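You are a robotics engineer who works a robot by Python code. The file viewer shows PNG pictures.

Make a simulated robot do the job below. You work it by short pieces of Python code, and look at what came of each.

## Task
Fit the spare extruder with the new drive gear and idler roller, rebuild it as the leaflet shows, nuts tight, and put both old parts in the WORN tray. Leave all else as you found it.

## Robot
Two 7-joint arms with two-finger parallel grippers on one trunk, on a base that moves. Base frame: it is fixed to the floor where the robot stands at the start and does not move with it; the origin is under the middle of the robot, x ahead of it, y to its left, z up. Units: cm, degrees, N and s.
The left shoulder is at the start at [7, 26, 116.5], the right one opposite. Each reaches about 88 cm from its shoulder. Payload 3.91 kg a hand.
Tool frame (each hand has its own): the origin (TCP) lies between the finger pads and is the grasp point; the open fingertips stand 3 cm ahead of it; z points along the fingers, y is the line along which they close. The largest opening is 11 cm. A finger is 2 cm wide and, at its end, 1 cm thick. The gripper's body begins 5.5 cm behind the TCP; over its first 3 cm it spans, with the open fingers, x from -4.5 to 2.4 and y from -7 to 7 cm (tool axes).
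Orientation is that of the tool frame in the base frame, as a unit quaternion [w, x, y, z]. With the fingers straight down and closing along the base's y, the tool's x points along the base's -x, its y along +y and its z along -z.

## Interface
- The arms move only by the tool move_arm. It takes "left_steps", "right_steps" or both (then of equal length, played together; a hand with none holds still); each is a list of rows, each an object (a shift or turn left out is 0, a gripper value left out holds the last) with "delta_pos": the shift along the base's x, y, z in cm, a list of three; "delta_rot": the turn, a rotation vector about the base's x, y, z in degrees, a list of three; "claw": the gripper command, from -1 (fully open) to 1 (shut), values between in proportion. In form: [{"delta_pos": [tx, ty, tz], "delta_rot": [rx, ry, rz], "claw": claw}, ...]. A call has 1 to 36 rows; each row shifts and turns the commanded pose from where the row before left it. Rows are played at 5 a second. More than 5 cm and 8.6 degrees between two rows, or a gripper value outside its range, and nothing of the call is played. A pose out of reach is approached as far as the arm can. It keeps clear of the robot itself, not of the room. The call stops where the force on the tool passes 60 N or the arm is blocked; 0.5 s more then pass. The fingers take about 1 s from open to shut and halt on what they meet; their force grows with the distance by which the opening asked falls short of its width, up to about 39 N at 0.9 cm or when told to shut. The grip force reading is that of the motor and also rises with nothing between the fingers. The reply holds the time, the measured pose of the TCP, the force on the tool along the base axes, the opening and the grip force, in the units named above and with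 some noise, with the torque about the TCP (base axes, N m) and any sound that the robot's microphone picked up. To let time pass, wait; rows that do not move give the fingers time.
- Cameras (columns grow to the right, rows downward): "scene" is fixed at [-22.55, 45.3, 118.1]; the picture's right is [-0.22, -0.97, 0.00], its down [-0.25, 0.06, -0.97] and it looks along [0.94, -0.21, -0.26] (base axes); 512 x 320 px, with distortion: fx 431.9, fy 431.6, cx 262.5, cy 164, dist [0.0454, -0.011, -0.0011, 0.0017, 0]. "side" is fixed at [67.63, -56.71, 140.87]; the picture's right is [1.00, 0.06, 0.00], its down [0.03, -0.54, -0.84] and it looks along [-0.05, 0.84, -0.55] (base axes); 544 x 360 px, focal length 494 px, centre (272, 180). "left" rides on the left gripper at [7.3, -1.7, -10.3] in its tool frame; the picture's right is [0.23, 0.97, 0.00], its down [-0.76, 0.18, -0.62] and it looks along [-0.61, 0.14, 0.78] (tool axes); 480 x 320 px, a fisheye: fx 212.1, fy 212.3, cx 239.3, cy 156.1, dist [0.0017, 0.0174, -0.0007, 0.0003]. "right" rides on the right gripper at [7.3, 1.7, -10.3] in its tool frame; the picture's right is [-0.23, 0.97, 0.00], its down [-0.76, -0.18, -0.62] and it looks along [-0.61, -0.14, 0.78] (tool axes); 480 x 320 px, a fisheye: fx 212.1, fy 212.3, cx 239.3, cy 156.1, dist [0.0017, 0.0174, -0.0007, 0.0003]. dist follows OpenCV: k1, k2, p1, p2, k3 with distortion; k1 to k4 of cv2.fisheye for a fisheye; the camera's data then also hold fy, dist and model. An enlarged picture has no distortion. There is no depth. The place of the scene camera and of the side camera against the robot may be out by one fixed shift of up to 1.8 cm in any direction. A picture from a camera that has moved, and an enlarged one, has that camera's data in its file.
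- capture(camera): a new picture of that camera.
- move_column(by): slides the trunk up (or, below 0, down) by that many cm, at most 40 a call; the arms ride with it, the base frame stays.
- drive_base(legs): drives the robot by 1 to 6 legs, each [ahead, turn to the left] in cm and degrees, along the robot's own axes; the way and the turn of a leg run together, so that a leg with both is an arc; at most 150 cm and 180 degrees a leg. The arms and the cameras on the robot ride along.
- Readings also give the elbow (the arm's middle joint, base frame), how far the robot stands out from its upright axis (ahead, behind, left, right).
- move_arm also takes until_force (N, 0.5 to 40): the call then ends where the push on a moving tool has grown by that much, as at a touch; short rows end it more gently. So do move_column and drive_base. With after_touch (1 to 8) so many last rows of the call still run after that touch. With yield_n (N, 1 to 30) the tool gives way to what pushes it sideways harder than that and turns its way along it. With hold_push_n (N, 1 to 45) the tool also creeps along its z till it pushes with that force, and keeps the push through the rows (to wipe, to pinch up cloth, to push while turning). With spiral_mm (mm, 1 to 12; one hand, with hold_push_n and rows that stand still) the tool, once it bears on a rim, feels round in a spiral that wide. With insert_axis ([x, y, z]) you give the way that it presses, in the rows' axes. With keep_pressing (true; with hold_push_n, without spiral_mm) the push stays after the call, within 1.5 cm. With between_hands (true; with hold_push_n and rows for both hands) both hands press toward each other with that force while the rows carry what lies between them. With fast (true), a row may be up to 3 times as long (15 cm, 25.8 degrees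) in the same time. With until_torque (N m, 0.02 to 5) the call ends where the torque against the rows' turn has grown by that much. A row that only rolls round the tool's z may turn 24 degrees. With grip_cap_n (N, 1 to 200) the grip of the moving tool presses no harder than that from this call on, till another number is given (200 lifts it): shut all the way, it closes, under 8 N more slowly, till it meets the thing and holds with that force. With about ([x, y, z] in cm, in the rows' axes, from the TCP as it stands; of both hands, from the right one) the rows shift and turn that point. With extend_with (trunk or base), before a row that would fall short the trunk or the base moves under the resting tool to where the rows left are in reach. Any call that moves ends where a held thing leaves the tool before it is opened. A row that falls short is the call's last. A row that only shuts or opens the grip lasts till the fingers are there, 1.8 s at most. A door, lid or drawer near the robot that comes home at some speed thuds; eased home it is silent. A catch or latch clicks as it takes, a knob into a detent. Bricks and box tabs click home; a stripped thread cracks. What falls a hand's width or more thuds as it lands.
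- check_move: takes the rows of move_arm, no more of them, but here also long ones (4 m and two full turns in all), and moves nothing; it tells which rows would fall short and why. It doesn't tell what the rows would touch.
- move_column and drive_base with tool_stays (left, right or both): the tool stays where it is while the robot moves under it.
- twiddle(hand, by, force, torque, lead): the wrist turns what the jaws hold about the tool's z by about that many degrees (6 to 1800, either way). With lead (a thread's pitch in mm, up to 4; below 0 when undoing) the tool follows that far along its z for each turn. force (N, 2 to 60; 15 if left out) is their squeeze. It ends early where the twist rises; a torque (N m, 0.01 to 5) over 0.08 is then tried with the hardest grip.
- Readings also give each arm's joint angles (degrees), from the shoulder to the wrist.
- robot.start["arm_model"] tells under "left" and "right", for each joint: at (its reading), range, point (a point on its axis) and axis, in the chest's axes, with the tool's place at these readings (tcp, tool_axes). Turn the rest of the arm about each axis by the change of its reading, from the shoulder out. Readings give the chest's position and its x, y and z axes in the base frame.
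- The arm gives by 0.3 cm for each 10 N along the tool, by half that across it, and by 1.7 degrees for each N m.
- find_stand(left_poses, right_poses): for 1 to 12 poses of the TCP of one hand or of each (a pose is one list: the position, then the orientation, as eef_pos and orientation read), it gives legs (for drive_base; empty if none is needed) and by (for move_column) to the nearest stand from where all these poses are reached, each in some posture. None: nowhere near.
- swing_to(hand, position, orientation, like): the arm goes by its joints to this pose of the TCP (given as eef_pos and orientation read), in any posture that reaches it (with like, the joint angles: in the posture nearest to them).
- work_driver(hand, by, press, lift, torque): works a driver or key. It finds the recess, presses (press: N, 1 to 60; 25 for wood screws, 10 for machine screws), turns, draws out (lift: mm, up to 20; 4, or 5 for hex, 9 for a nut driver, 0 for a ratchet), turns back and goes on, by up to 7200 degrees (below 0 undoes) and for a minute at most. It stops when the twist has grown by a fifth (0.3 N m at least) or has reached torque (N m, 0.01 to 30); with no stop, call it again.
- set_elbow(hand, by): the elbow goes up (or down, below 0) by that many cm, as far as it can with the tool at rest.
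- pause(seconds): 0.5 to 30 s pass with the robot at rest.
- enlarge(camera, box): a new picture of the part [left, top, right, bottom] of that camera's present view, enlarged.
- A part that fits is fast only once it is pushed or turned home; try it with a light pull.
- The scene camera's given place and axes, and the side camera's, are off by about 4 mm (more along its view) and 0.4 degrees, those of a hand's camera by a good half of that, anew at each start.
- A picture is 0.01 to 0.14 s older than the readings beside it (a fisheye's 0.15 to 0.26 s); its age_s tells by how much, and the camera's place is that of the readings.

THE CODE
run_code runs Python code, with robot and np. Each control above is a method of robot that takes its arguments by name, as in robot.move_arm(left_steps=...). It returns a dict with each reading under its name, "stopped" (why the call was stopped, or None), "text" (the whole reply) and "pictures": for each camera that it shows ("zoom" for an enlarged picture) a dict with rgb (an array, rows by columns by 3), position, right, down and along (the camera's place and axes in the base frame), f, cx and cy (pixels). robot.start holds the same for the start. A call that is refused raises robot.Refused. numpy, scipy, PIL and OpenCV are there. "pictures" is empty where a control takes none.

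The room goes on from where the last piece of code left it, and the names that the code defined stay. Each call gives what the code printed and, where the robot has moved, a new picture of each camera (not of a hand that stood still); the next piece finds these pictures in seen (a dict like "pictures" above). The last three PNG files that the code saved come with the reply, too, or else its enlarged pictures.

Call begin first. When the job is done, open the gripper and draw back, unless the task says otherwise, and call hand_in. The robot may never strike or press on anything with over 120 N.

Request:
begin()

```text
The code runs in /workdir/runs/start0.
time_s: 0.0
left_eef_pos: [35.66, 43.29, 106.93]
left_orientation: [0.0, -0.001, 1.0, 0.0]
left_ft_force: [0.1, -0.3, 0.2]
left_wrist_torque: [0.01, 0.01, 0.02]
left_width: 11.03
left_gripper_force: 0.2
left_joint angles: [-10.7, 130.9, 14.2, 130.8, -61.3, 29.3, 147.7]
left_elbow: [14.73, 54.12, 141.04]
right_eef_pos: [31.43, 4.59, 105.73]
right_orientation: [0.0, 0.001, 1.0, 0.0]
right_ft_force: [0.3, -0.4, -0.2]
right_wrist_torque: [0.02, -0.02, 0.0]
right_width: 10.98
right_gripper_force: 0.0
right_joint angles: [115.2, -7.6, -79.5, 117.8, -83.6, 25.1, -140.8]
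right_elbow: [40.24, -17.8, 132.77]
trunk travel left (down, up): [-67.5, 26.5]
robot x, y, heading: [0.16, 0.06, 0.0]
stands out: [48.6, 28.4, 62.5, 32.4]
chest position: [0.09, -0.02, 116.5]
chest axes: [[1.0, 0.0, -0.0001], [0.0, 1.0, -0.0002], [0.0001, 0.0002, 1.0]]
at 0 s; pictures: scene, right, left, side
```

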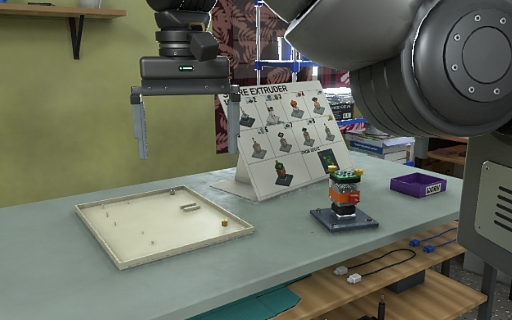

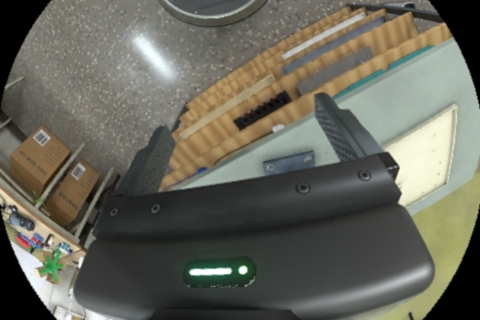

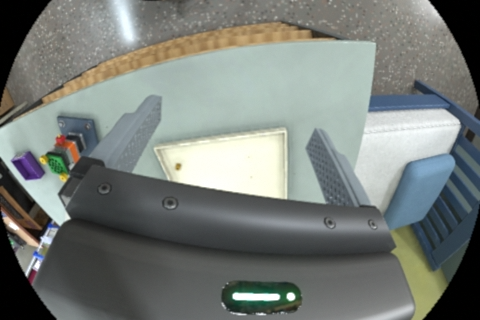

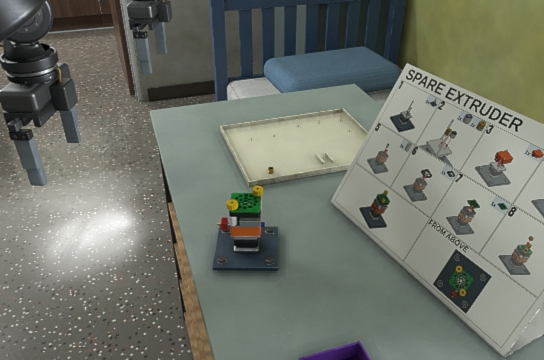

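```python
from PIL import Image
import json
print(robot.start.keys())
print(json.dumps(robot.start['arm_model'],default=str))
def save(p,name,scale=1):
    im=Image.fromarray(p['rgb'])
    if scale!=1: im=im.resize((int(im.width*scale),int(im.height*scale)),Image.LANCZOS)
    im.save(name)
r=robot.enlarge(camera='side',box=[320,50,544,360]); z=r['pictures']['zoom']; print(z['rgb'].shape, {k:v for k,v in z.items() if k!='rgb'})
r=robot.enlarge(camera='scene',box=[210,70,370,210])
r=robot.enlarge(camera='side',box=[200,170,300,280])
```

```text
dict_keys(['stopped', 'text', 'time_s', 'left_eef_pos', 'left_orientation', 'left_ft_force', 'left_wrist_torque', 'left_width', 'left_gripper_force', 'left_joint angles', 'left_elbow', 'right_eef_pos', 'right_orientation', 'right_ft_force', 'right_wrist_torque', 'right_width', 'right_gripper_force', 'right_joint angles', 'right_elbow', 'trunk travel left (down, up)', 'robot x, y, heading', 'stands out', 'chest position', 'chest axes', 'pictures', 'arm_model'])
{"left": {"at": [-10.69, 130.94, 14.25, 130.82, -61.31, 29.28, 147.69], "range": [[-66.0, 170.0], [-23.0, 147.0], [-147.0, 147.0], [2.0, 144.0], [-84.0, 84.0], [-115.0, 115.0], [-172.0, 172.0]], "point": [[6.98, 18.75, 0.01], [6.98, 25.99, 0.01], [8.36, 34.56, 7.33], [14.64, 54.07, 24.4], [32.41, 41.22, 16.2], [35.62, 43.25, 9.44], [35.62, 43.25, 3.94]], "axis": [[0.0, -1.0, -0.0002], [0.9827, 0.0, -0.1853], [-0.1214, -0.7553, -0.6441], [0.1062, 0.6352, -0.765], [-0.737, -0.4661, -0.4894], [-0.5345, 0.8452, 0.0], [-0.0002, -0.0002, 1.0]], "slides": [false, false, false, false, false, false, false], "tcp": [35.63, 43.25, -9.56], "tool_axes": [[-1.0, -0.0001, -0.0002], [-0.0001, 1.0, 0.0002], [0.0002, 0.0002, -1.0]]}, "right": {"at": [115.18, -7.62, -79.5, 117.83, -83.65, 25.09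, -140.81], "range": [[-66.0, 170.0], [-23.0, 147.0], [-147.0, 147.0], [2.0, 144.0], [-84.0, 84.0], [-115.0, 115.0], [-172.0, 172.0]], "point": [[6.98, -18.81, 0.0], [6.98, -26.04, 0.0], [17.17, -24.54, 4.79], [40.32, -18.01, 16.3], [28.76, 2.33, 15.3], [31.31, 4.41, 8.28], [31.31, 4.41, 2.78]], "axis": [[0.0, -1.0, -0.0002], [0.4256, 0.0002, -0.9049], [0.8969, 0.1325, 0.4218], [-0.3966, -0.1808, 0.9], [0.7019, 0.5722, 0.4242], [-0.6319, 0.775, 0.0002], [0.0001, 0.0003, -1.0]], "slides": [false, false, false, false, false, false, false], "tcp": [31.32, 4.42, -10.72], "tool_axes": [[-1.0, -0.0001, -0.0001], [-0.0001, 1.0, 0.0003], [0.0001, 0.0003, -1.0]]}}
(360, 544, 3) {'position': array([ 67.63, -56.71, 140.87]), 'right': array([0.9981, 0.0619, 0.    ]), 'down': array([ 0.0337, -0.5443, -0.8382]), 'along': array([-0.0519,  0.8366, -0.5453]), 'f': 574.3, 'cx': 228.1, 'cy': 151.0, 'age_s': 0.119}
at 0 s; pictures: 002_zoom.png, 003_zoom.png, 004_zoom.png
```

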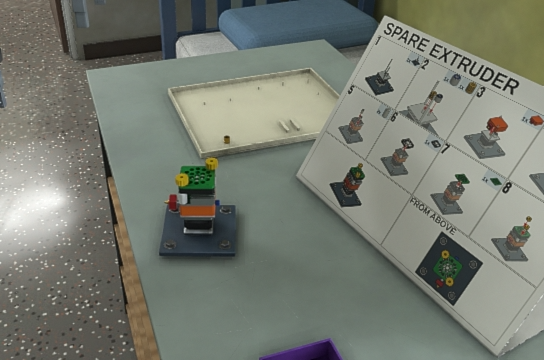

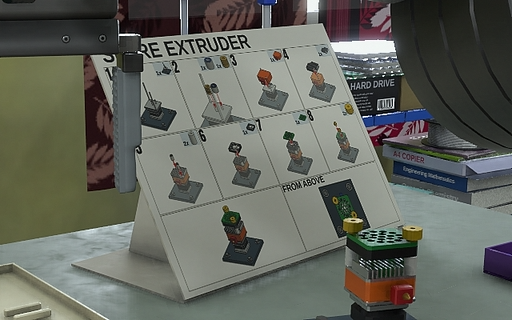

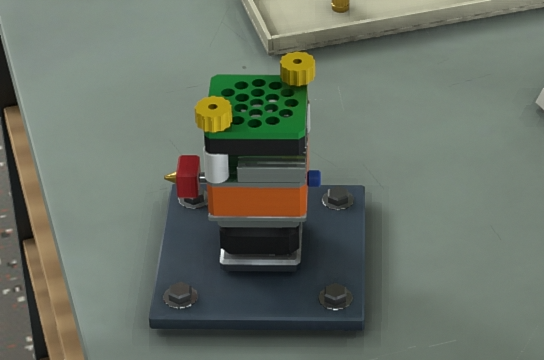

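```python
def zoom(cam,box):
    r=robot.enlarge(camera=cam,box=[int(b) for b in box]); return r['pictures']['zoom']
def mosaic(ims,cols,name):
    h=max(i.shape[0] for i in ims); w=max(i.shape[1] for i in ims)
    rows=(len(ims)+cols-1)//cols
    M=np.zeros((rows*h,cols*w,3),np.uint8)
    for k,i in enumerate(ims):
        M[(k//cols)*h:(k//cols)*h+i.shape[0],(k%cols)*w:(k%cols)*w+i.shape[1]]=i
    Image.fromarray(M).save(name)
ims=[zoom('side',b)['rgb'] for b in [[385,80,475,140],[420,100,510,165],[455,125,544,185],[355,130,445,190],[390,150,480,215],[430,185,520,245]]]
mosaic(ims,2,'a.png')
ims=[zoom('side',b)['rgb'] for b in [[455,215,544,280],[335,180,425,240],[415,245,505,315],[220,105,370,190]]]
mosaic(ims,2,'b.png')
ims=[zoom('scene',b)['rgb'] for b in [[235,88,315,138],[270,88,350,138],[240,122,320,172],[280,118,360,168],[305,160,385,235],[70,175,260,275]]]
mosaic(ims,2,'c.png')
```

```text
at 0 s; pictures: a.png, b.png, c.png
```

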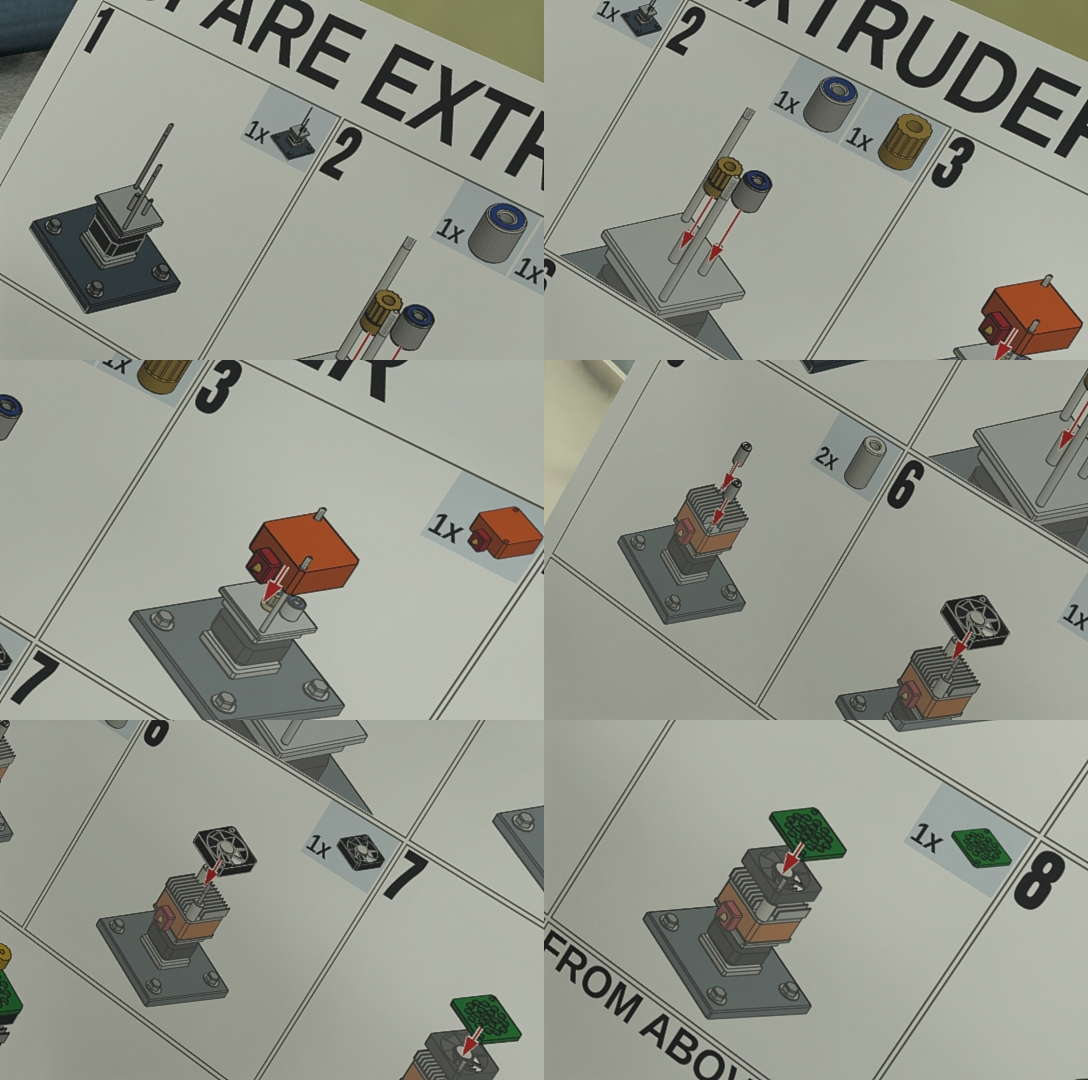

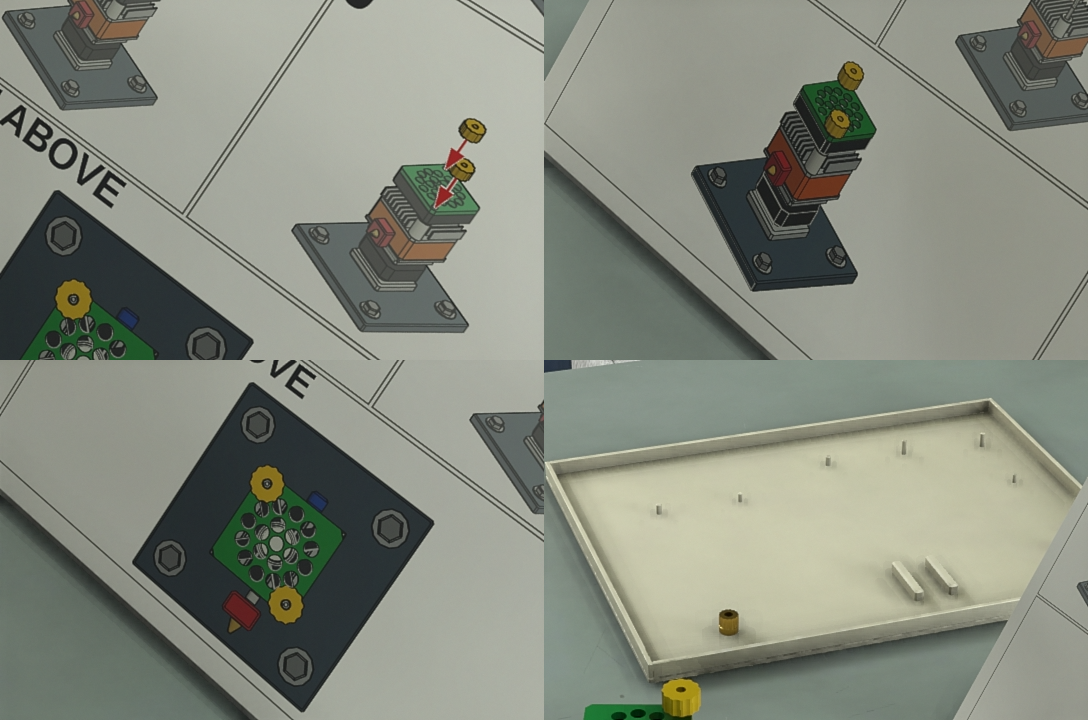

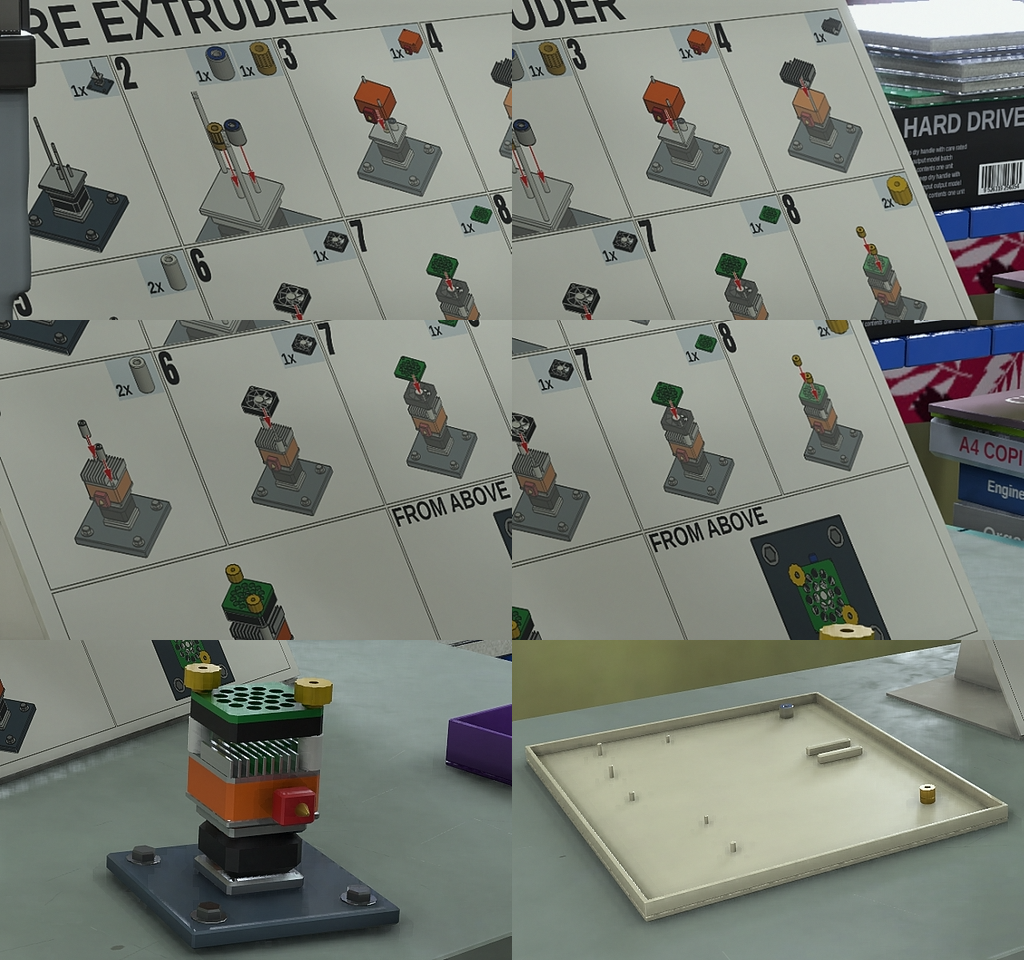

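```python
import cv2
from scipy.spatial.transform import Rotation as Rot
S=robot.start['pictures']
for k,p in S.items(): print(k,{a:b for a,b in p.items() if a!='rgb'})
def ray(p,u,v):
    if 'dist' in p and p['dist'] is not None and len(p['dist']):
        K=np.array([[p['f'],0,p['cx']],[0,p.get('fy',p['f']),p['cy']],[0,0,1.]])
        D=np.array(p['dist'],float)
        pt=np.array([[[u,v]]],float)
        if len(D)==4: x,y=cv2.fisheye.undistortPoints(pt,K,D)[0,0]
        else: x,y=cv2.undistortPoints(pt,K,D)[0,0]
    else:
        x=(u-p['cx'])/p['f']; y=(v-p['cy'])/p['f']
    d=np.array(p['along'])+x*np.array(p['right'])+y*np.array(p['down'])
    return np.array(p['position'],float),d/np.linalg.norm(d)
def proj(p,X):
    X=np.atleast_2d(X)-np.array(p['position'])
    c=np.stack([X@np.array(p['right']),X@np.array(p['down']),X@np.array(p['along'])],1)
    if 'dist' in p and p['dist'] is not None and len(p['dist']):
        K=np.array([[p['f'],0,p['cx']],[0,p.get('fy',p['f']),p['cy']],[0,0,1.]])
        D=np.array(p['dist'],float)
        if len(D)==4: return cv2.fisheye.projectPoints(c.reshape(-1,1,3),np.zeros(3),np.zeros(3),K,D)[0].reshape(-1,2)
        return cv2.projectPoints(c.reshape(-1,1,3),np.zeros(3),np.zeros(3),K,D)[0].reshape(-1,2)
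    return np.stack([p['cx']+p['f']*c[:,0]/c[:,2],p['cy']+p['f']*c[:,1]/c[:,2]],1)
def tri(rays):
    A=np.zeros((3,3));b=np.zeros(3)
    for o,d in rays:
        P=np.eye(3)-np.outer(d,d);A+=P;b+=P@o
    X=np.linalg.solve(A,b)
    return X,[float(np.linalg.norm(np.cross(X-o,d))) for o,d in rays]
def onz(p,u,v,z):
    o,d=ray(p,u,v); return o+d*(z-o[2])/d[2]
np.set_printoptions(precision=2,suppress=True,linewidth=150)
zs=zoom('side',[200,170,300,280]); zc=zoom('scene',[305,160,385,235])
for n,a,b in [('nutA(near)',(213,106),(313,45)),('nutB(far)',(297,61),(203,28)),('nozzle',(165,178),(311,172)),('boltnear-left',(195,197),(208,267)),('bolt near-right',(180,291),(357,251)),('bolt far-left',(338,195),(145,211))]:
    print(n,tri([ray(zs,*a),ray(zc,*b)]))
ts=zoom('side',[220,105,370,190]); tc=zoom('scene',[70,175,260,275])
for n,a,b in [('gear',(184,254),(415,148)),('peg1',(115,146),(221,203)),('peg2',(196,135),(194,177)),('peg3',(284,97),(120,152)),('peg4',(360,83),(99,126)),('peg5',(438,75),(87,105)),('peg6',(470,116),(156,96)),('corner',(106,303),(495,166)),('corner',(446,40),(15,107)),('corner',(3,105),(134,262))]:
    print(n,tri([ray(ts,*a),ray(tc,*b)]))
```

```text
scene {'position': array([-22.55,  45.3 , 118.1 ]), 'right': array([-0.2222, -0.975 ,  0.    ]), 'down': array([-0.2524,  0.0575, -0.9659]), 'along': array([ 0.9418, -0.2146, -0.2589]), 'f': 431.9, 'cx': 262.5, 'cy': 164.0, 'fy': 431.6, 'dist': array([ 0.0454, -0.011 , -0.0011,  0.0017,  0.    ]), 'model': 'radial', 'age_s': 0.101}
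right {'position': array([ 24.05,   6.18, 116.03]), 'right': array([ 2.282e-01,  9.736e-01, -6.000e-04]), 'down': array([ 0.7613, -0.1781,  0.6234]), 'along': array([ 0.6069, -0.1428, -0.7818]), 'f': 212.1, 'cx': 239.3, 'cy': 156.1, 'fy': 212.3, 'dist': array([ 0.0017,  0.0174, -0.0007,  0.0003]), 'model': 'fisheye', 'age_s': 0.158}
left {'position': array([ 28.34,  41.69, 117.32]), 'right': array([-0.2253,  0.9743,  0.0021]), 'down': array([0.7617, 0.1747, 0.6239]), 'along': array([ 0.6075,  0.1422, -0.7815]), 'f': 212.1, 'cx': 239.3, 'cy': 156.1, 'fy': 212.3, 'dist': array([ 0.0017,  0.0174, -0.0007,  0.0003]), 'model': 'fisheye', 'age_s': 0.23}
side {'position': array([ 67.63, -56.71, 140.87]), 'right': array([0.9981, 0.0619, 0.    ]), 'down': array([ 0.0337, -0.5443, -0.8382]), 'along': array([-0.0519,  0.8366, -0.5453]), 'f': 494.5, 'cx': 272.0, 'cy': 180.0, 'age_s': 0.119}
nutA(near) (array([56.94,  7.31, 94.05]), [0.5071282290511643, 0.5071282290511439])
nutB(far) (array([60.77, 11.4 , 94.13]), [0.48431723506738694, 0.4843172350673912])
nozzle (array([54.04,  8.42, 88.6 ]), [0.47425078380806746, 0.4742507838080737])
boltnear-left (array([54.78, 13.02, 83.8 ]), [0.36443278752551117, 0.3644327875255314])
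bolt near-right (array([55.04,  5.21, 83.84]), [0.42706192602356724, 0.4270619260235566])
bolt far-left (array([62.69, 13.42, 83.86]), [0.4953845406029915, 0.4953845406030018])
gear (array([61.44, 34.71, 83.78]), [0.581105914877416, 0.5811059148774413])
peg1 (array([55.89, 49.15, 83.22]), [0.5714539456450988, 0.5714539456451037])
peg2 (array([61.23, 51.19, 83.11]), [0.5972463515732582, 0.5972463515732822])
peg3 (array([67.13, 56.95, 83.26]), [0.6122895573448892, 0.6122895573449145])
peg4 (array([72.52, 59.05, 83.51]), [0.5806408207005065, 0.5806408207005151])
peg5 (array([78.13, 60.66, 83.48]), [0.6249652992066819, 0.6249652992067054])
peg6 (array([80.07, 55.12, 83.13]), [0.5913742320445255, 0.5913742320445388])
corner (array([57.21, 29.34, 83.57]), [0.6213283348786343, 0.6213283348786508])
corner (array([79.05, 66.61, 83.47]), [0.6421654441277269, 0.6421654441277487])
corner (array([47.58, 54.24, 83.5 ]), [0.5258120193372606, 0.5258120193372589])
at 0 s; pictures: 022_zoom.png, 023_zoom.png, 024_zoom.png
```

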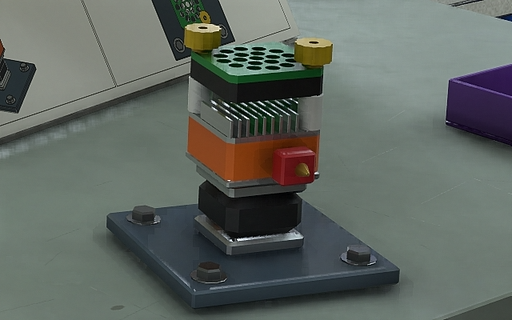

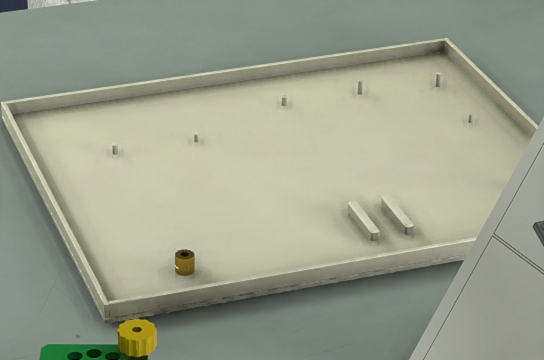

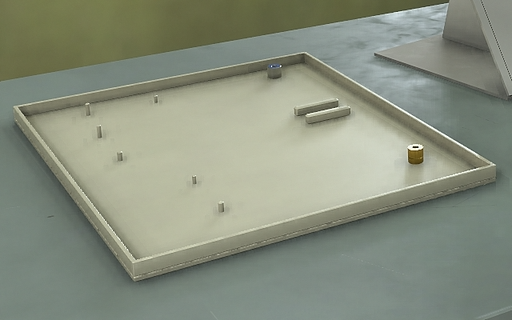

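```python
sc,sd=S['scene'],S['side']
print('idler',onz(tc,274,66,84.3), 'gear',onz(tc,415,148,84.3))
print('table edge side',onz(sd,150,110,82),onz(sd,172,205,82),onz(sd,208,358,82))
print('table edge scene',onz(sc,160,318,82.5),onz(sc,300,266,82.5),onz(sc,458,210,82.5))
print('worn',[onz(sc,*p,86) for p in [(390,179),(419,185),(447,179),(416,172)]])
print('leaflet TL',tri([ray(sd,408,64),ray(sc,218,84)]),'BL',tri([ray(sd,331,201),ray(sc,259,201)]),'BR',tri([ray(sd,500,353),ray(sc,356,170)]))
save(sc,'a.png',2);save(sd,'b.png',2)
print(robot.find_stand(left_poses=[[58.8,9.3,90,0,0,1,0],[84,44,86,0,0,1,0],[61,35,86,0,0,1,0]]))
```

```text
idler [80.95 44.52 84.3 ] gear [58.89 34.72 84.3 ]
table edge side [25.83 67.25 82.  ] [42.38 23.09 82.  ] [ 55.89 -12.74  82.  ]
table edge scene [30.99 47.43 82.5 ] [40.59 24.42 82.5 ] [ 57.88 -18.3   82.5 ]
worn [array([72.72, -9.47, 86.  ]), array([ 66.66, -13.76,  86.  ]), array([ 69.58, -23.33,  86.  ]), array([ 77.03, -19.36,  86.  ])]
leaflet TL (array([ 86.99,  31.78, 109.42]), [0.012477748133896923, 0.012477748133921692]) BL (array([74.21, 24.47, 82.77]), [0.5811409656576881, 0.581140965657677]) BR (array([ 96.21, -10.63,  82.46]), [0.8326020793800807, 0.832602079380079])
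{'stopped': None, 'text': 'legs: [[0.0, 26.6], [16.77, 0.0], [0.0, -41.6]]\nby: -10.0', 'legs': [[0.0, 26.6], [16.77, 0.0], [0.0, -41.6]], 'by': -10.0, 'pictures': {}}
at 0 s; pictures: scene, side, a.png, b.png
```

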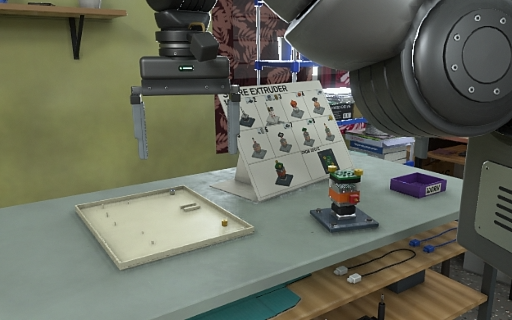

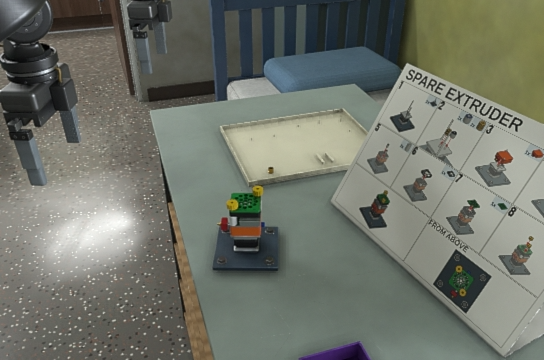

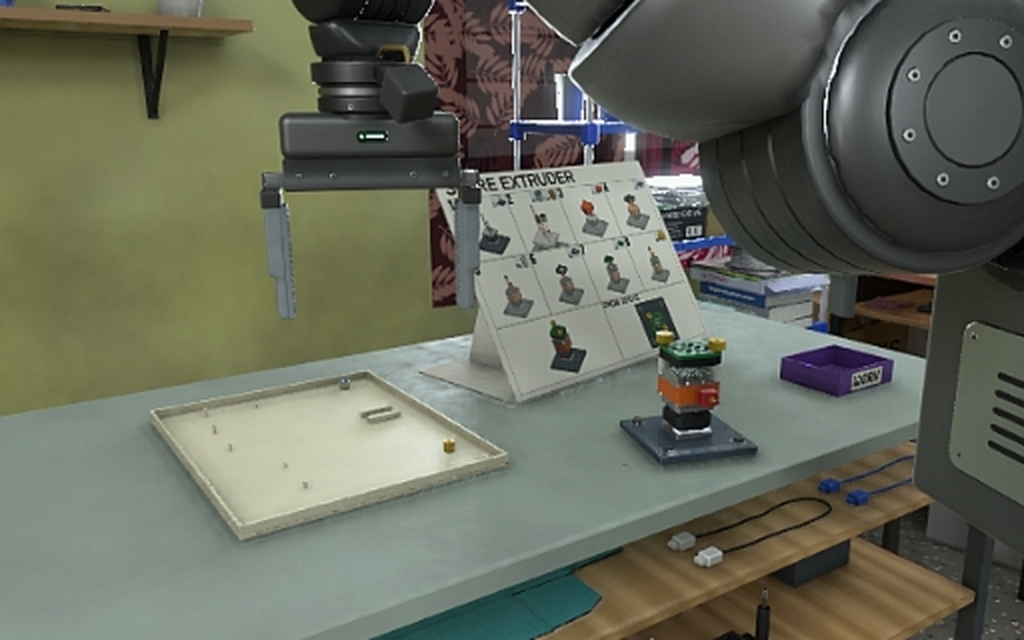

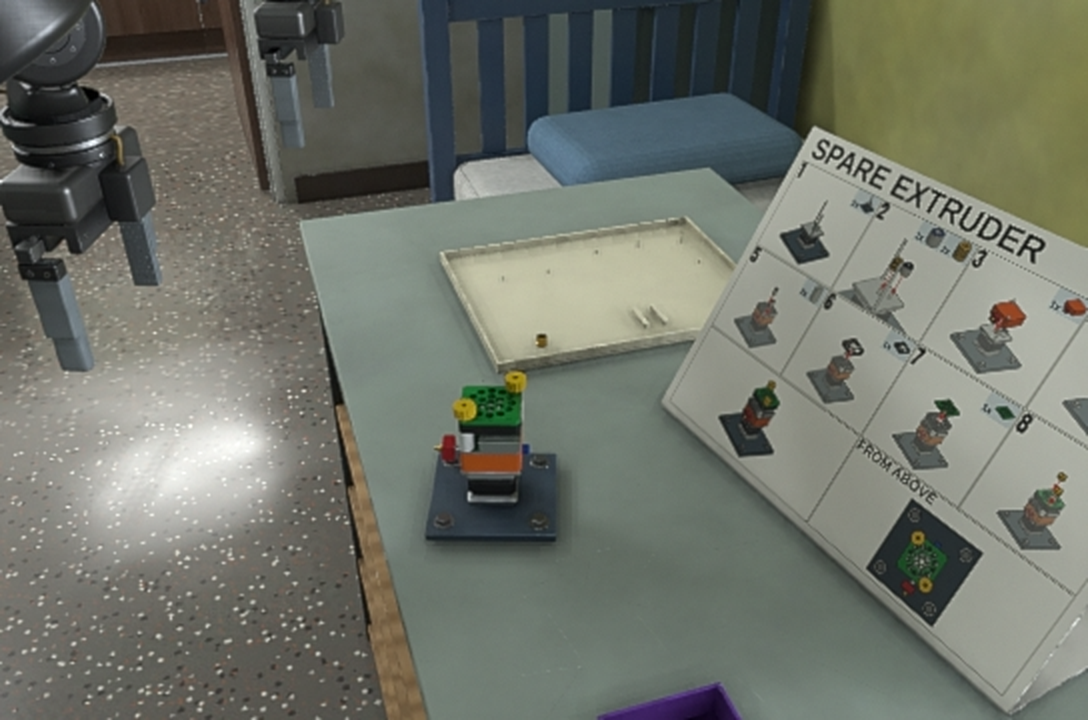

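```python
last=dict(robot.start)
def upd(r):
    global last
    for k,v in r.items():
        if k not in('pictures',): last[k]=v
    return r
def q2R(q): return Rot.from_quat([q[1],q[2],q[3],q[0]])
def R2q(R):
    x,y,z,w=R.as_quat(); return [float(w),float(x),float(y),float(z)]
DOWN=q2R([0,0,1,0])
def Ry(yaw): return Rot.from_euler('z',yaw,degrees=True)*DOWN
def pose(h,r=None):
    r=r or last
    return np.array(r[h+'_eef_pos'],float),q2R(r[h+'_orientation'])
r=upd(robot.pause(seconds=0.5)); print(r['text']); print(repr(r['left_eef_pos']),repr(r['left_orientation']))
P=[]
for i in range(8):
    r=robot.capture(camera='left'); P.append(list(r.get('left_eef_pos',[np.nan]*3))+list(r['pictures']['left']['position'])+list(r['pictures']['left']['along']))
print(r['text']); print(np.array(P).round(4).tolist())
ims=[zoom('scene',[115,75,255,165])['rgb'],zoom('side',[0,80,150,190])['rgb'],zoom('left',[60,80,200,180])['rgb'],zoom('left',[280,110,400,220])['rgb']]
mosaic(ims,2,'a.png')
```

```text
time_s: 0.5
left_eef_pos: [35.66, 43.28, 106.93]
left_orientation: [0.0, -0.001, 1.0, 0.0]
left_ft_force: [0.3, -0.1, 1.2]
left_mean force: [0.05, 0.39, 0.12]
left_wrist_torque: [-0.01, -0.02, 0.02]
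left_width: 11.03
left_gripper_force: 0.0
left_joint angles: [-10.7, 130.9, 14.3, 130.8, -61.3, 29.3, 147.7]
left_elbow: [14.73, 54.12, 141.04]
right_eef_pos: [31.43, 4.59, 105.74]
right_orientation: [0.0, 0.001, 1.0, 0.0]
right_ft_force: [0.4, -0.3, 0.5]
right_mean force: [0.04, 0.25, 0.18]
right_wrist_torque: [-0.03, 0.02, 0.02]
right_width: 10.98
right_gripper_force: 0.0
right_joint angles: [115.2, -7.6, -79.5, 117.8, -83.6, 25.1, -140.8]
right_elbow: [40.24, -17.8, 132.77]
trunk travel left (down, up): [-67.5, 26.5]
robot x, y, heading: [0.16, 0.06, 0.0]
stands out: [48.6, 28.4, 62.5, 32.4]
chest position: [0.09, -0.02, 116.5]
chest axes: [[1.0, 0.0, -0.0001], [0.0, 1.0, -0.0002], [0.0001, 0.0002, 1.0]]
[35.66, 43.28, 106.93] [0.0, -0.001, 1.0, 0.0]
taken
[[nan, nan, nan, 28.34, 41.69, 117.32, 0.6075, 0.1421, -0.7815], [nan, nan, nan, 28.34, 41.69, 117.32, 0.6075, 0.1421, -0.7815], [nan, nan, nan, 28.34, 41.69, 117.32, 0.6075, 0.1421, -0.7815], [nan, nan, nan, 28.34, 41.69, 117.32, 0.6075, 0.1421, -0.7815], [nan, nan, nan, 28.34, 41.69, 117.32, 0.6075, 0.1421, -0.7815], [nan, nan, nan, 28.34, 41.69, 117.32, 0.6075, 0.1421, -0.7815], [nan, nan, nan, 28.34, 41.69, 117.32, 0.6075, 0.1421, -0.7815], [nan, nan, nan, 28.34, 41.69, 117.32, 0.6075, 0.1421, -0.7815]]
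at 1 s; pictures: scene, side, a.png
```

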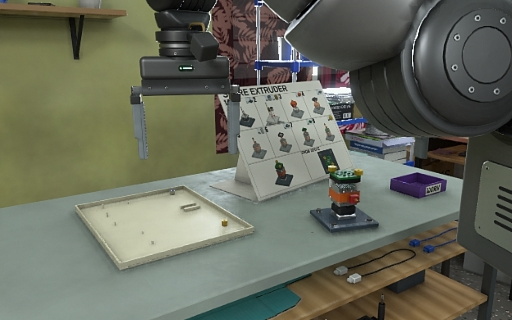

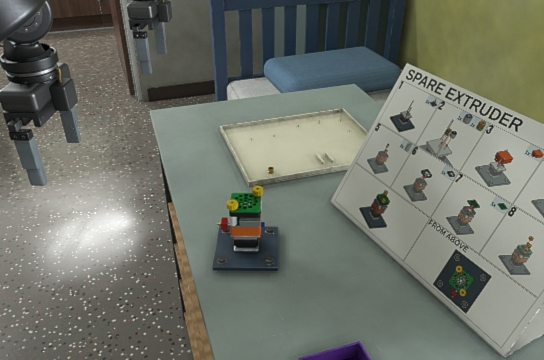

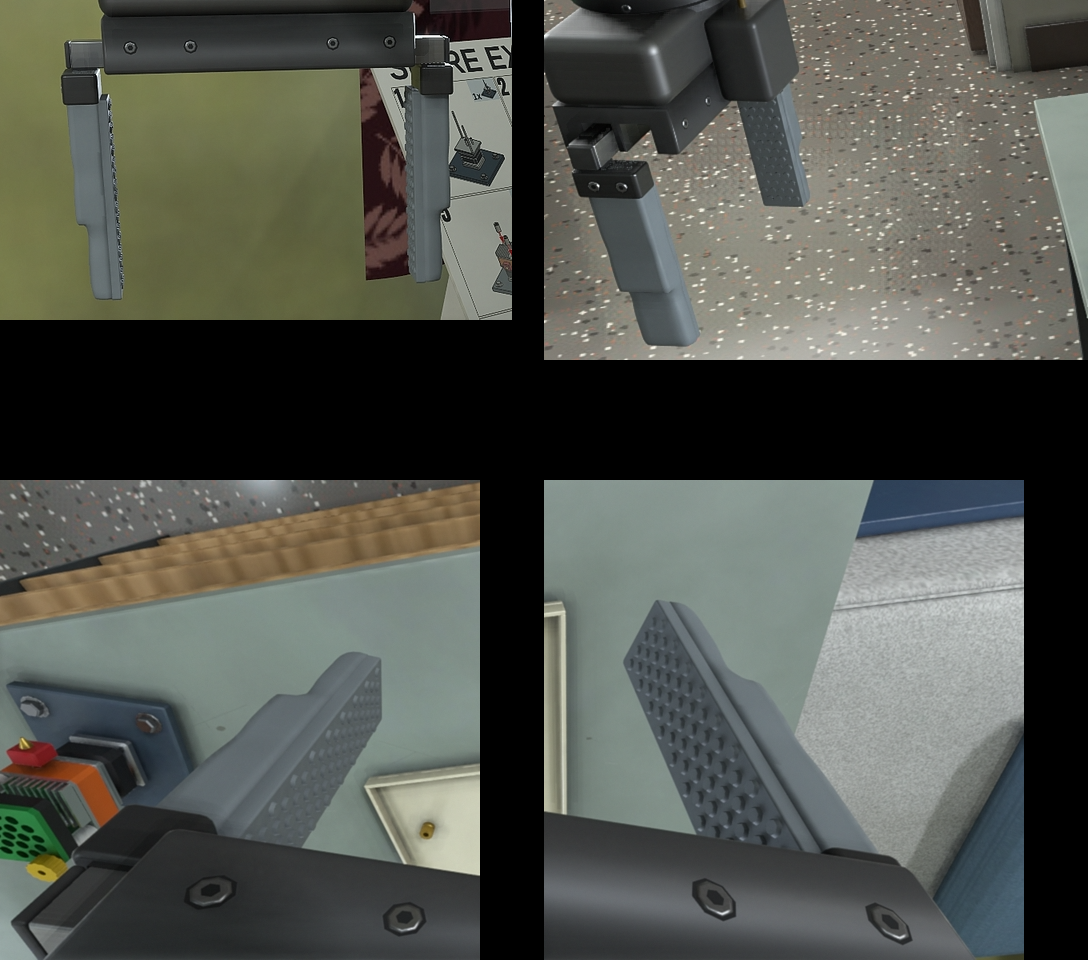

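```python
r=upd(robot.drive_base(legs=[[13,0],[0,-14]])); print(r['text'])
```

```text
time_s: 3.0
left_eef_pos: [57.81, 33.46, 106.88]
left_orientation: [0.0, 0.119, 0.993, 0.001]
left_ft_force: [0.2, -0.1, 0.5]
left_wrist_torque: [0.02, -0.02, 0.0]
left_width: 11.03
left_gripper_force: 0.0
left_joint angles: [-10.6, 130.9, 14.3, 130.9, -61.3, 29.3, 147.8]
left_elbow: [39.95, 49.27, 140.88]
right_eef_pos: [44.54, -3.19, 105.82]
right_orientation: [0.0, 0.119, 0.993, 0.0]
right_ft_force: [0.5, -0.2, 1.0]
right_wrist_torque: [0.04, 0.01, -0.02]
right_width: 10.98
right_gripper_force: 0.1
right_joint angles: [115.2, -7.6, -79.5, 117.9, -83.7, 25.1, -140.8]
right_elbow: [48.1, -26.96, 132.88]
trunk travel left (down, up): [-67.5, 26.5]
robot x, y, heading: [13.1, 0.03, -13.6]
stands out: [48.6, 28.4, 62.4, 32.4]
chest position: [13.08, -0.03, 116.51]
chest axes: [[0.9714, -0.2376, -0.0001], [0.2376, 0.9714, 0.0004], [0.0, -0.0004, 1.0]]
at 3 s; pictures: scene, right, left, side
```

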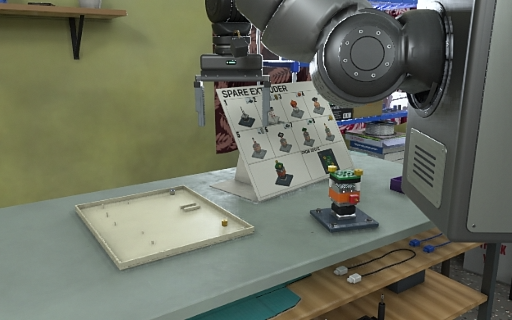

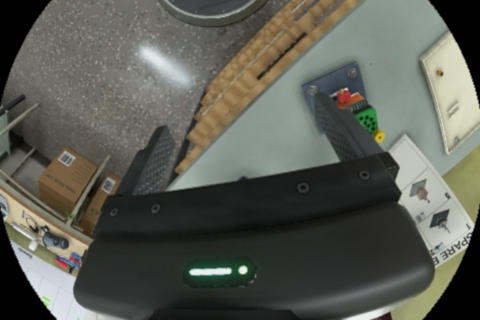

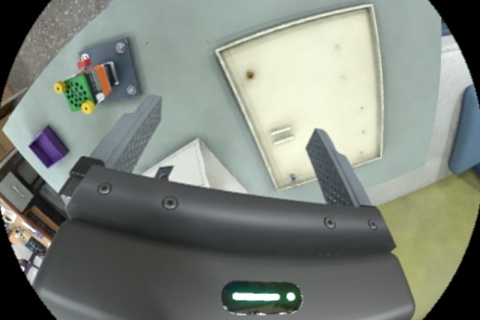

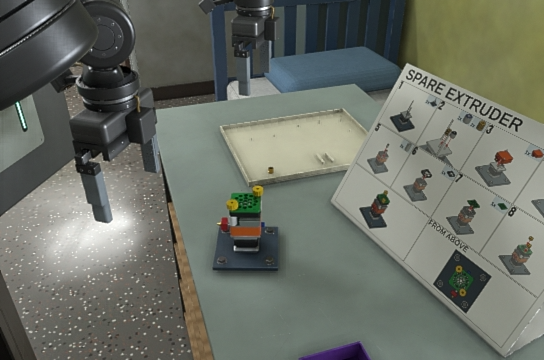

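```python
def mkrows(dp,rv,step=3.0,astep=7.0,claw=None,n=None):
    dp=np.array(dp,float);rv=np.array(rv,float)
    if n is None: n=max(1,int(np.ceil(max(np.linalg.norm(dp)/step,np.linalg.norm(rv)/astep))))
    rows=[]
    for i in range(n):
        d={'delta_pos':(dp/n).tolist(),'delta_rot':(rv/n).tolist()}
        if claw is not None: d['claw']=float(claw)
        rows.append(d)
    return rows
def delta(h,p=None,R=None):
    p0,R0=pose(h)
    dp=np.zeros(3) if p is None else np.array(p,float)-p0
    rv=np.zeros(3) if R is None else (R*R0.inv()).as_rotvec(degrees=True)
    return dp,rv
def mv(h,rows,**kw):
    r=None
    for i in range(0,len(rows),36):
        r=upd(robot.move_arm(**{h+'_steps':rows[i:i+36]},**kw))
        if r['stopped']: print('STOPPED:',r['stopped']); break
    return r
def st(h='left',r=None,tag=''):
    r=r or last
    p,R=pose(h,r); e=(R*DOWN.inv()).as_euler('xyz',degrees=True)
    print(tag,h,'p',p,'rpy',e,'F',r.get(h+'_ft_force'),'T',r.get(h+'_wrist_torque'),'w',r[h+'_width'],'g',r[h+'_gripper_force'],'J',r[h+'_joint angles'])
def go(h,p=None,R=None,step=3.0,astep=7.0,claw=None,fix=0,**kw):
    dp,rv=delta(h,p,R)
    r=mv(h,mkrows(dp,rv,step,astep,claw),**kw)
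    for i in range(fix):
        if r['stopped']: break
        r=upd(robot.pause(seconds=0.5))
        dp,rv=delta(h,p,R)
        if np.linalg.norm(dp)<0.016 and np.linalg.norm(rv)<0.15: break
        if np.linalg.norm(dp)>1: print('far off',dp); break
        r=mv(h,mkrows(dp,rv)+[{}])
    return r
def chk(h,pts):
    p0,R0=pose(h); rows=[]
    for p,R in pts:
        p=np.array(p,float)
        rows.append({'delta_pos':(p-p0).tolist(),'delta_rot':(R*R0.inv()).as_rotvec(degrees=True).tolist()}); p0,R0=p,R
    r=robot.check_move(**{h+'_steps':rows}); print(r['text']); return r
chk('right',[([40,-24,108],Ry(-14))])
chk('left',[([58.8,9.3,104],Ry(0)),([58.8,9.3,96],Ry(0)),([58.8,9.3,88],Ry(0)),([58.8,9.3,104],Ry(45)),([58.8,9.3,104],Ry(-90))])
r=go('right',[40,-24,108],Ry(-14)); st('right')
```

```text
every row is in reach
left hand would fall short: row 1, 2, 3, 4, 5 (row 1: joint 2, 7 at its end (1 is at the shoulder); short by 14.5 cm and 8.0 degrees; another posture of the arm reaches the last pose; with extend_with the robot looks for a place from which the rows are in reach)
 right p [ 40.03 -23.88 107.99] rpy [  0.     0.   -14.14] F [-0.1, 0.6, -0.4] T [0.04, 0.02, 0.01] w 10.98 g 0.0 J [145.8, 24.4, -115.1, 143.9, -49.1, 30.1, -150.4]
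at 5 s; pictures: scene, right, side
```

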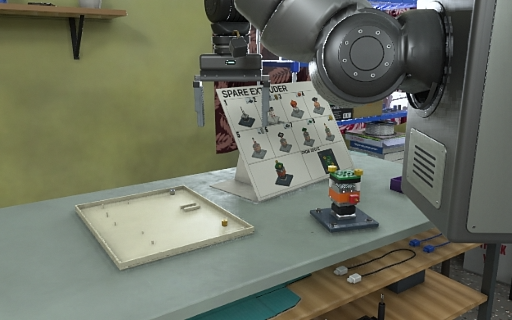

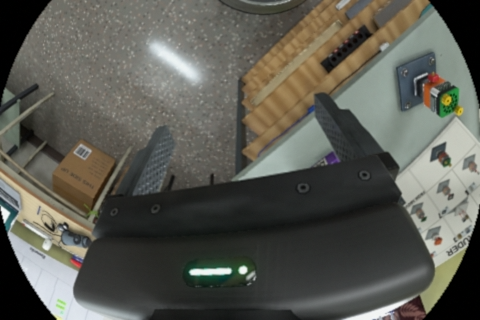

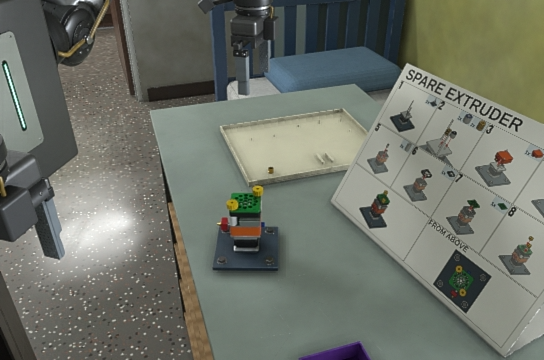

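```python
from scipy.optimize import least_squares
AM=robot.start['arm_model']
def fk(h,q,chest=None,full=False):
    m=AM[h]; R=np.eye(3); t=np.zeros(3); pts=[]
    for i in range(7):
        a=np.array(m['axis'][i]);a=a/np.linalg.norm(a); p=np.array(m['point'][i])
        pts.append(R@p+t)
        Ri=Rot.from_rotvec(a*np.radians(q[i]-m['at'][i])).as_matrix()
        t=R@(p-Ri@p)+t; R=R@Ri
    P=R@np.array(m['tcp'])+t; A=R@np.array(m['tool_axes']).T
    c,C=chest or (np.array(last['chest position']),np.array(last['chest axes']).T)
    if full: return c+C@P,C@A,[c+C@x for x in pts]
    return c+C@P,C@A
print(last['chest axes'],last['robot x, y, heading'])
print(fk('left',last['left_joint angles']),pose('left')[0])
print(fk('left',last['left_joint angles'],(np.array(last['chest position']),np.array(last['chest axes']))))
```

```text
[[0.9714, -0.2372, 0.0007], [0.2372, 0.9714, -0.0003], [-0.0006, 0.0005, 1.0]] [13.09, 0.03, -13.6]
(array([ 57.9 ,  33.46, 106.93]), array([[-0.97,  0.24,  0.  ],
       [ 0.24,  0.97, -0.  ],
       [-0.  , -0.  , -1.  ]])) [ 57.75  33.68 106.88]
(array([ 37.39,  50.36, 106.92]), array([[-0.97, -0.24, -0.  ],
       [-0.24,  0.97, -0.  ],
       [ 0.  , -0.  , -1.  ]]))
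at 5 s; pictures: none, as the robot has not moved
```

```python
rng=np.random.default_rng(0)
def ik(h,p,R,q0,chest=None,w=0.02):
    lim=np.array(AM[h]['range']); mid=lim.mean(1); half=(lim[:,1]-lim[:,0])/2
    def f(q):
        P,A=fk(h,q,chest)
        return np.r_[P-p,(Rot.from_matrix(A)*R.inv()).as_rotvec()*30,w*10*((q-mid)/half)**3]
    s=least_squares(f,np.clip(q0,lim[:,0]+.1,lim[:,1]-.1),bounds=(lim[:,0],lim[:,1]),max_nfev=80)
    e=np.linalg.norm(s.fun[:6]); return s.x,e,np.min(np.minimum(s.x-lim[:,0],lim[:,1]-s.x))
def iks(h,p,R,n=20,chest=None):
    lim=np.array(AM[h]['range']); out=[]
    for i in range(n):
        q,e,m=ik(h,np.array(p,float),R,rng.uniform(lim[:,0],lim[:,1]),chest)
        if e<0.1 and not any(np.abs(q-o[0]).max()<12 for o in out): out.append((q,m))
    return sorted(out,key=lambda o:-o[1])
for p,y in [([58.8,9.3,97],0),([58.8,9.3,97],-90),([58.8,9.3,97],90),([60,35,86],0),([82,45,86],0),([70,-16,92],0)]:
    print(p,y)
    for q,m in iks('left',p,Ry(y),n=12): print('   ',q.round(0),round(m),fk('left',q,full=True)[2][3].round(0))
```

```text
[58.8, 9.3, 97] 0
    [ 121.   28. -119.  129.  -63.   13. -159.] 13 [ 59.  31. 133.]
[58.8, 9.3, 97] -90
    [ 121.   28. -118.  129.  -63.   13.  111.] 15 [ 59.  31. 133.]
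[58.8, 9.3, 97] 90
[60, 35, 86] 0
    [-48. 123.  15. 125. -47.  -1. 156.] 16 [ 51.  50. 129.]
    [ 106.   72. -120.  124.  -75.   -4.  154.] 9 [ 48.  54. 119.]
    [109.  -1. 125. 125.  51.  -2. 167.] 5 [ 62.  17. 127.]
[82, 45, 86] 0
    [  97.   49. -123.   49.  -71.   21.  106.] 13 [ 59.  43. 118.]
[70, -16, 92] 0
    [ 101.  -11. -113.   56.  -75.   23.  172.] 0 [ 59.   5. 123.]
at 5 s; pictures: none, as the robot has not moved
```

```python
q1,e,m=ik('left',np.array([52,33,112.]),Ry(180),[121,28,-119,129,-63,13,21]); print(q1,e,m)
q0=np.array(last['left_joint angles'])
for s in np.linspace(0,1,9):
    P,A,pts=fk('left',q0+(q1-q0)*s,full=True); print(round(s,2),P,A[:,2],'elbow',pts[3],'wrist',pts[5])
for p,y in [([58.8,9.3,104],180),([58.8,9.3,90],180),([58.8,9.3,97],90),([58.8,9.3,97],270),([60,35,86],180),([56,49,86],180),([82,45,86],180),([76,39,86],180),([70,-16,92],180)]:
    q,e,m=ik('left',np.array(p,float),Ry(y),q1); print(p,y,q.round(0),round(e,2),round(m))
```

```text
[ 170.     60.06 -138.25  139.4   -84.     41.04  -11.  ] 0.9569635318855051 1.4210854715202004e-14
0.0 [ 57.9   33.46 106.93] [ 0. -0. -1.] elbow [ 40.11  49.02 140.88] wrist [ 57.9   33.49 125.93]
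0.12 [ 54.75  38.43 106.88] [ 0.05 -0.14 -0.99] elbow [ 32.6   55.08 136.58] wrist [ 53.88  41.17 125.66]
0.25 [ 52.47  38.75 104.4 ] [ 0.06 -0.33 -0.94] elbow [ 29.08  59.1  129.45] wrist [ 51.42  44.98 122.32]
0.38 [ 51.82  35.55 102.04] [ 0.01 -0.49 -0.87] elbow [ 30.06  60.83 122.39] wrist [ 51.54  44.8  118.64]
0.5 [ 52.05  31.02 101.28] [-0.07 -0.56 -0.82] elbow [ 34.41  60.53 118.1 ] wrist [ 53.37  41.69 116.95]
0.62 [ 52.38  27.38 102.13] [-0.15 -0.53 -0.84] elbow [ 39.85  58.86 118.1 ] wrist [ 55.26  37.39 118.02]
0.75 [ 52.68  26.15 104.12] [-0.17 -0.39 -0.9 ] elbow [ 43.7   56.62 122.34] wrist [ 55.98  33.62 121.27]
0.88 [ 52.95  27.87 107.23] [-0.11 -0.2  -0.97] elbow [ 43.83  54.53 129.29] wrist [ 55.1   31.64 125.73]
1.0 [ 52.35  32.25 111.6 ] [-0.01  0.01 -1.  ] elbow [ 39.24  53.01 136.47] wrist [ 52.46  32.11 130.6 ]
[58.8, 9.3, 104] 180 [ 131.   29. -117.  127.  -64.   25.   19.] 0.0 17
[58.8, 9.3, 90] 180 [ 110.   27. -120.  127.  -63.    3.   19.] 0.0 17
[58.8, 9.3, 97] 90 [ 121.   28. -118.  129.  -63.   13.  -69.] 0.0 15
[58.8, 9.3, 97] 270 [ 121.   28. -118.  129.  -63.   13.  111.] 0.0 15
[60, 35, 86] 180 [ 106.   72. -120.  124.  -75.   -4.  -26.] 0.0 9
[56, 49, 86] 180 [-13. 111. -23. 117. -49.   3. -50.] 0.0 27
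[82, 45, 86] 180 [  97.   49. -124.   49.  -70.   22.  -73.] 0.0 14
[76, 39, 86] 180 [ 102.   57. -121.   81.  -70.   10.  -53.] 0.0 14
[70, -16, 92] 180 [ 106.  -12. -123.   61.  -64.   31.   -1.] 0.0 11
at 5 s; pictures: none, as the robot has not moved
```

```python
r=upd(robot.move_column(by=8))
q1,e,m=ik('left',np.array([60,22,114.]),Ry(180),[121,28,-119,129,-63,13,21]); print(q1,e,m)
q0=np.array(last['left_joint angles'])
for s in np.linspace(0,1,9):
    P,A,pts=fk('left',q0+(q1-q0)*s,full=True); print(round(s,2),P,A[:,2],'elbow',pts[3],'wrist',pts[5])
r=upd(robot.swing_to(hand='left',position=[60,22,114],orientation=R2q(Ry(180)),like=q1.tolist())); st()
print(r['stopped'])
```

```text
[ 140.35   46.83 -125.2   129.98  -72.37   27.5     0.72] 0.0017619510366974303 11.629713139749725
0.0 [ 57.85  33.58 114.86] [-0. -0. -1.] elbow [ 40.12  49.12 148.84] wrist [ 57.88  33.59 133.86]
0.12 [ 55.92  37.8  113.61] [ 0.05 -0.17 -0.98] elbow [ 34.14  55.35 143.72] wrist [ 55.05  40.99 132.32]
0.25 [ 54.78  37.62 110.4 ] [ 0.06 -0.36 -0.93] elbow [ 31.84  59.23 136.34] wrist [ 53.69  44.37 128.13]
0.38 [ 54.94  33.77 107.46] [ 0.02 -0.51 -0.86] elbow [ 33.63  60.53 129.2 ] wrist [ 54.59  43.53 123.76]
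0.5 [ 55.69  28.06 106.13] [-0.07 -0.6  -0.8 ] elbow [ 38.64  59.45 124.66] wrist [ 56.98  39.39 121.33]
0.62 [ 56.3   22.64 106.41] [-0.16 -0.58 -0.8 ] elbow [ 44.97  56.55 124.22] wrist [ 59.38  33.58 121.63]
0.75 [ 56.86  19.28 107.69] [-0.2  -0.45 -0.87] elbow [ 50.33  52.57 128.19] wrist [ 60.74  27.89 124.18]
0.88 [ 58.06  18.99 109.93] [-0.15 -0.25 -0.96] elbow [ 52.69  48.28 135.62] wrist [ 60.86  23.74 128.11]
1.0 [ 60.  22. 114.] [-0. -0. -1.] elbow [ 50.72  44.24 144.68] wrist [ 60.01  22.   133.  ]
Traceback (most recent call last):
  File "code11", line 7, in <module>
    r=upd(robot.swing_to(hand='left',position=[60,22,114],orientation=R2q(Ry(180)),like=q1.tolist())); st()
          ~~~~~~~~~~~~~~^^^^^^^^^^^^^^^^^^^^^^^^^^^^^^^^^^^^^^^^^^^^^^^^^^^^^^^^^^^^^^^^^^^^^^^^^^^^
Refused: it found no way there; nothing moved
at 7 s; pictures: scene, right, left, side
```

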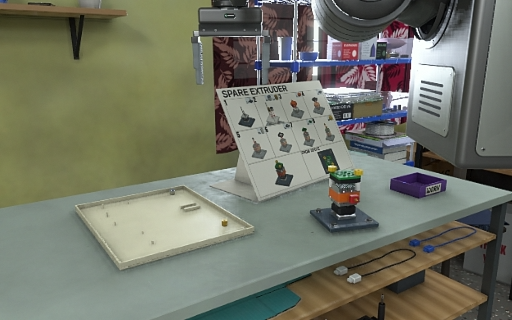

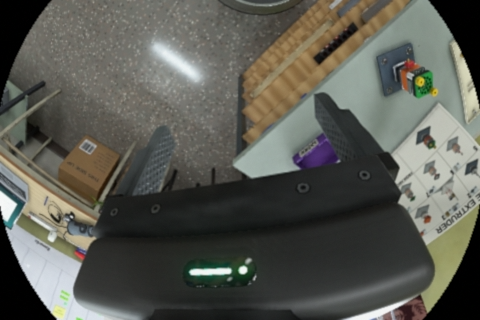

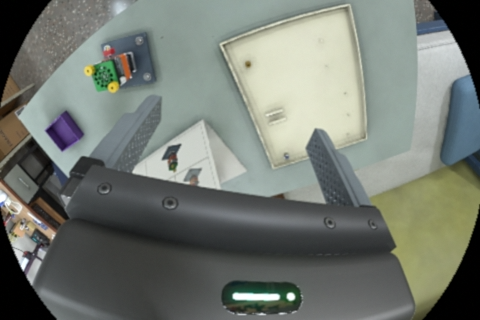

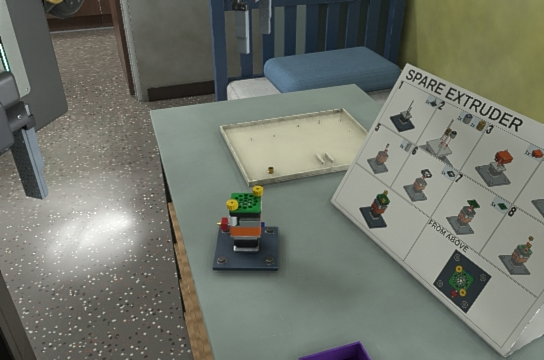

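```python
qm=(q0+q1)/2
P,A=fk('left',qm)
try:
    r=upd(robot.swing_to(hand='left',position=P.tolist(),orientation=R2q(Rot.from_matrix(A)),like=qm.tolist())); st(); print(r['stopped'])
    r=upd(robot.swing_to(hand='left',position=[60,22,114],orientation=R2q(Ry(180)),like=q1.tolist())); st(); print(r['stopped'])
except robot.Refused as e: print('refused',e)
```

```text
left p [ 55.65  28.08 106.12] rpy [-12.35 -35.22 -75.97] F [-0.4, -0.4, 0.4] T [0.0, -0.03, -0.03] w 11.03 g 0.0 J [52.3, 88.7, -43.4, 130.3, -66.9, 28.1, 74.0]
None
 left p [ 60.08  22.08 113.92] rpy [  0.    -0.11 179.77] F [0.1, 0.2, 0.2] T [0.02, 0.0, -0.01] w 11.03 g 0.0 J [139.9, 47.0, -125.2, 130.1, -72.3, 27.2, 0.7]
None
at 14 s; pictures: scene, left, side
```

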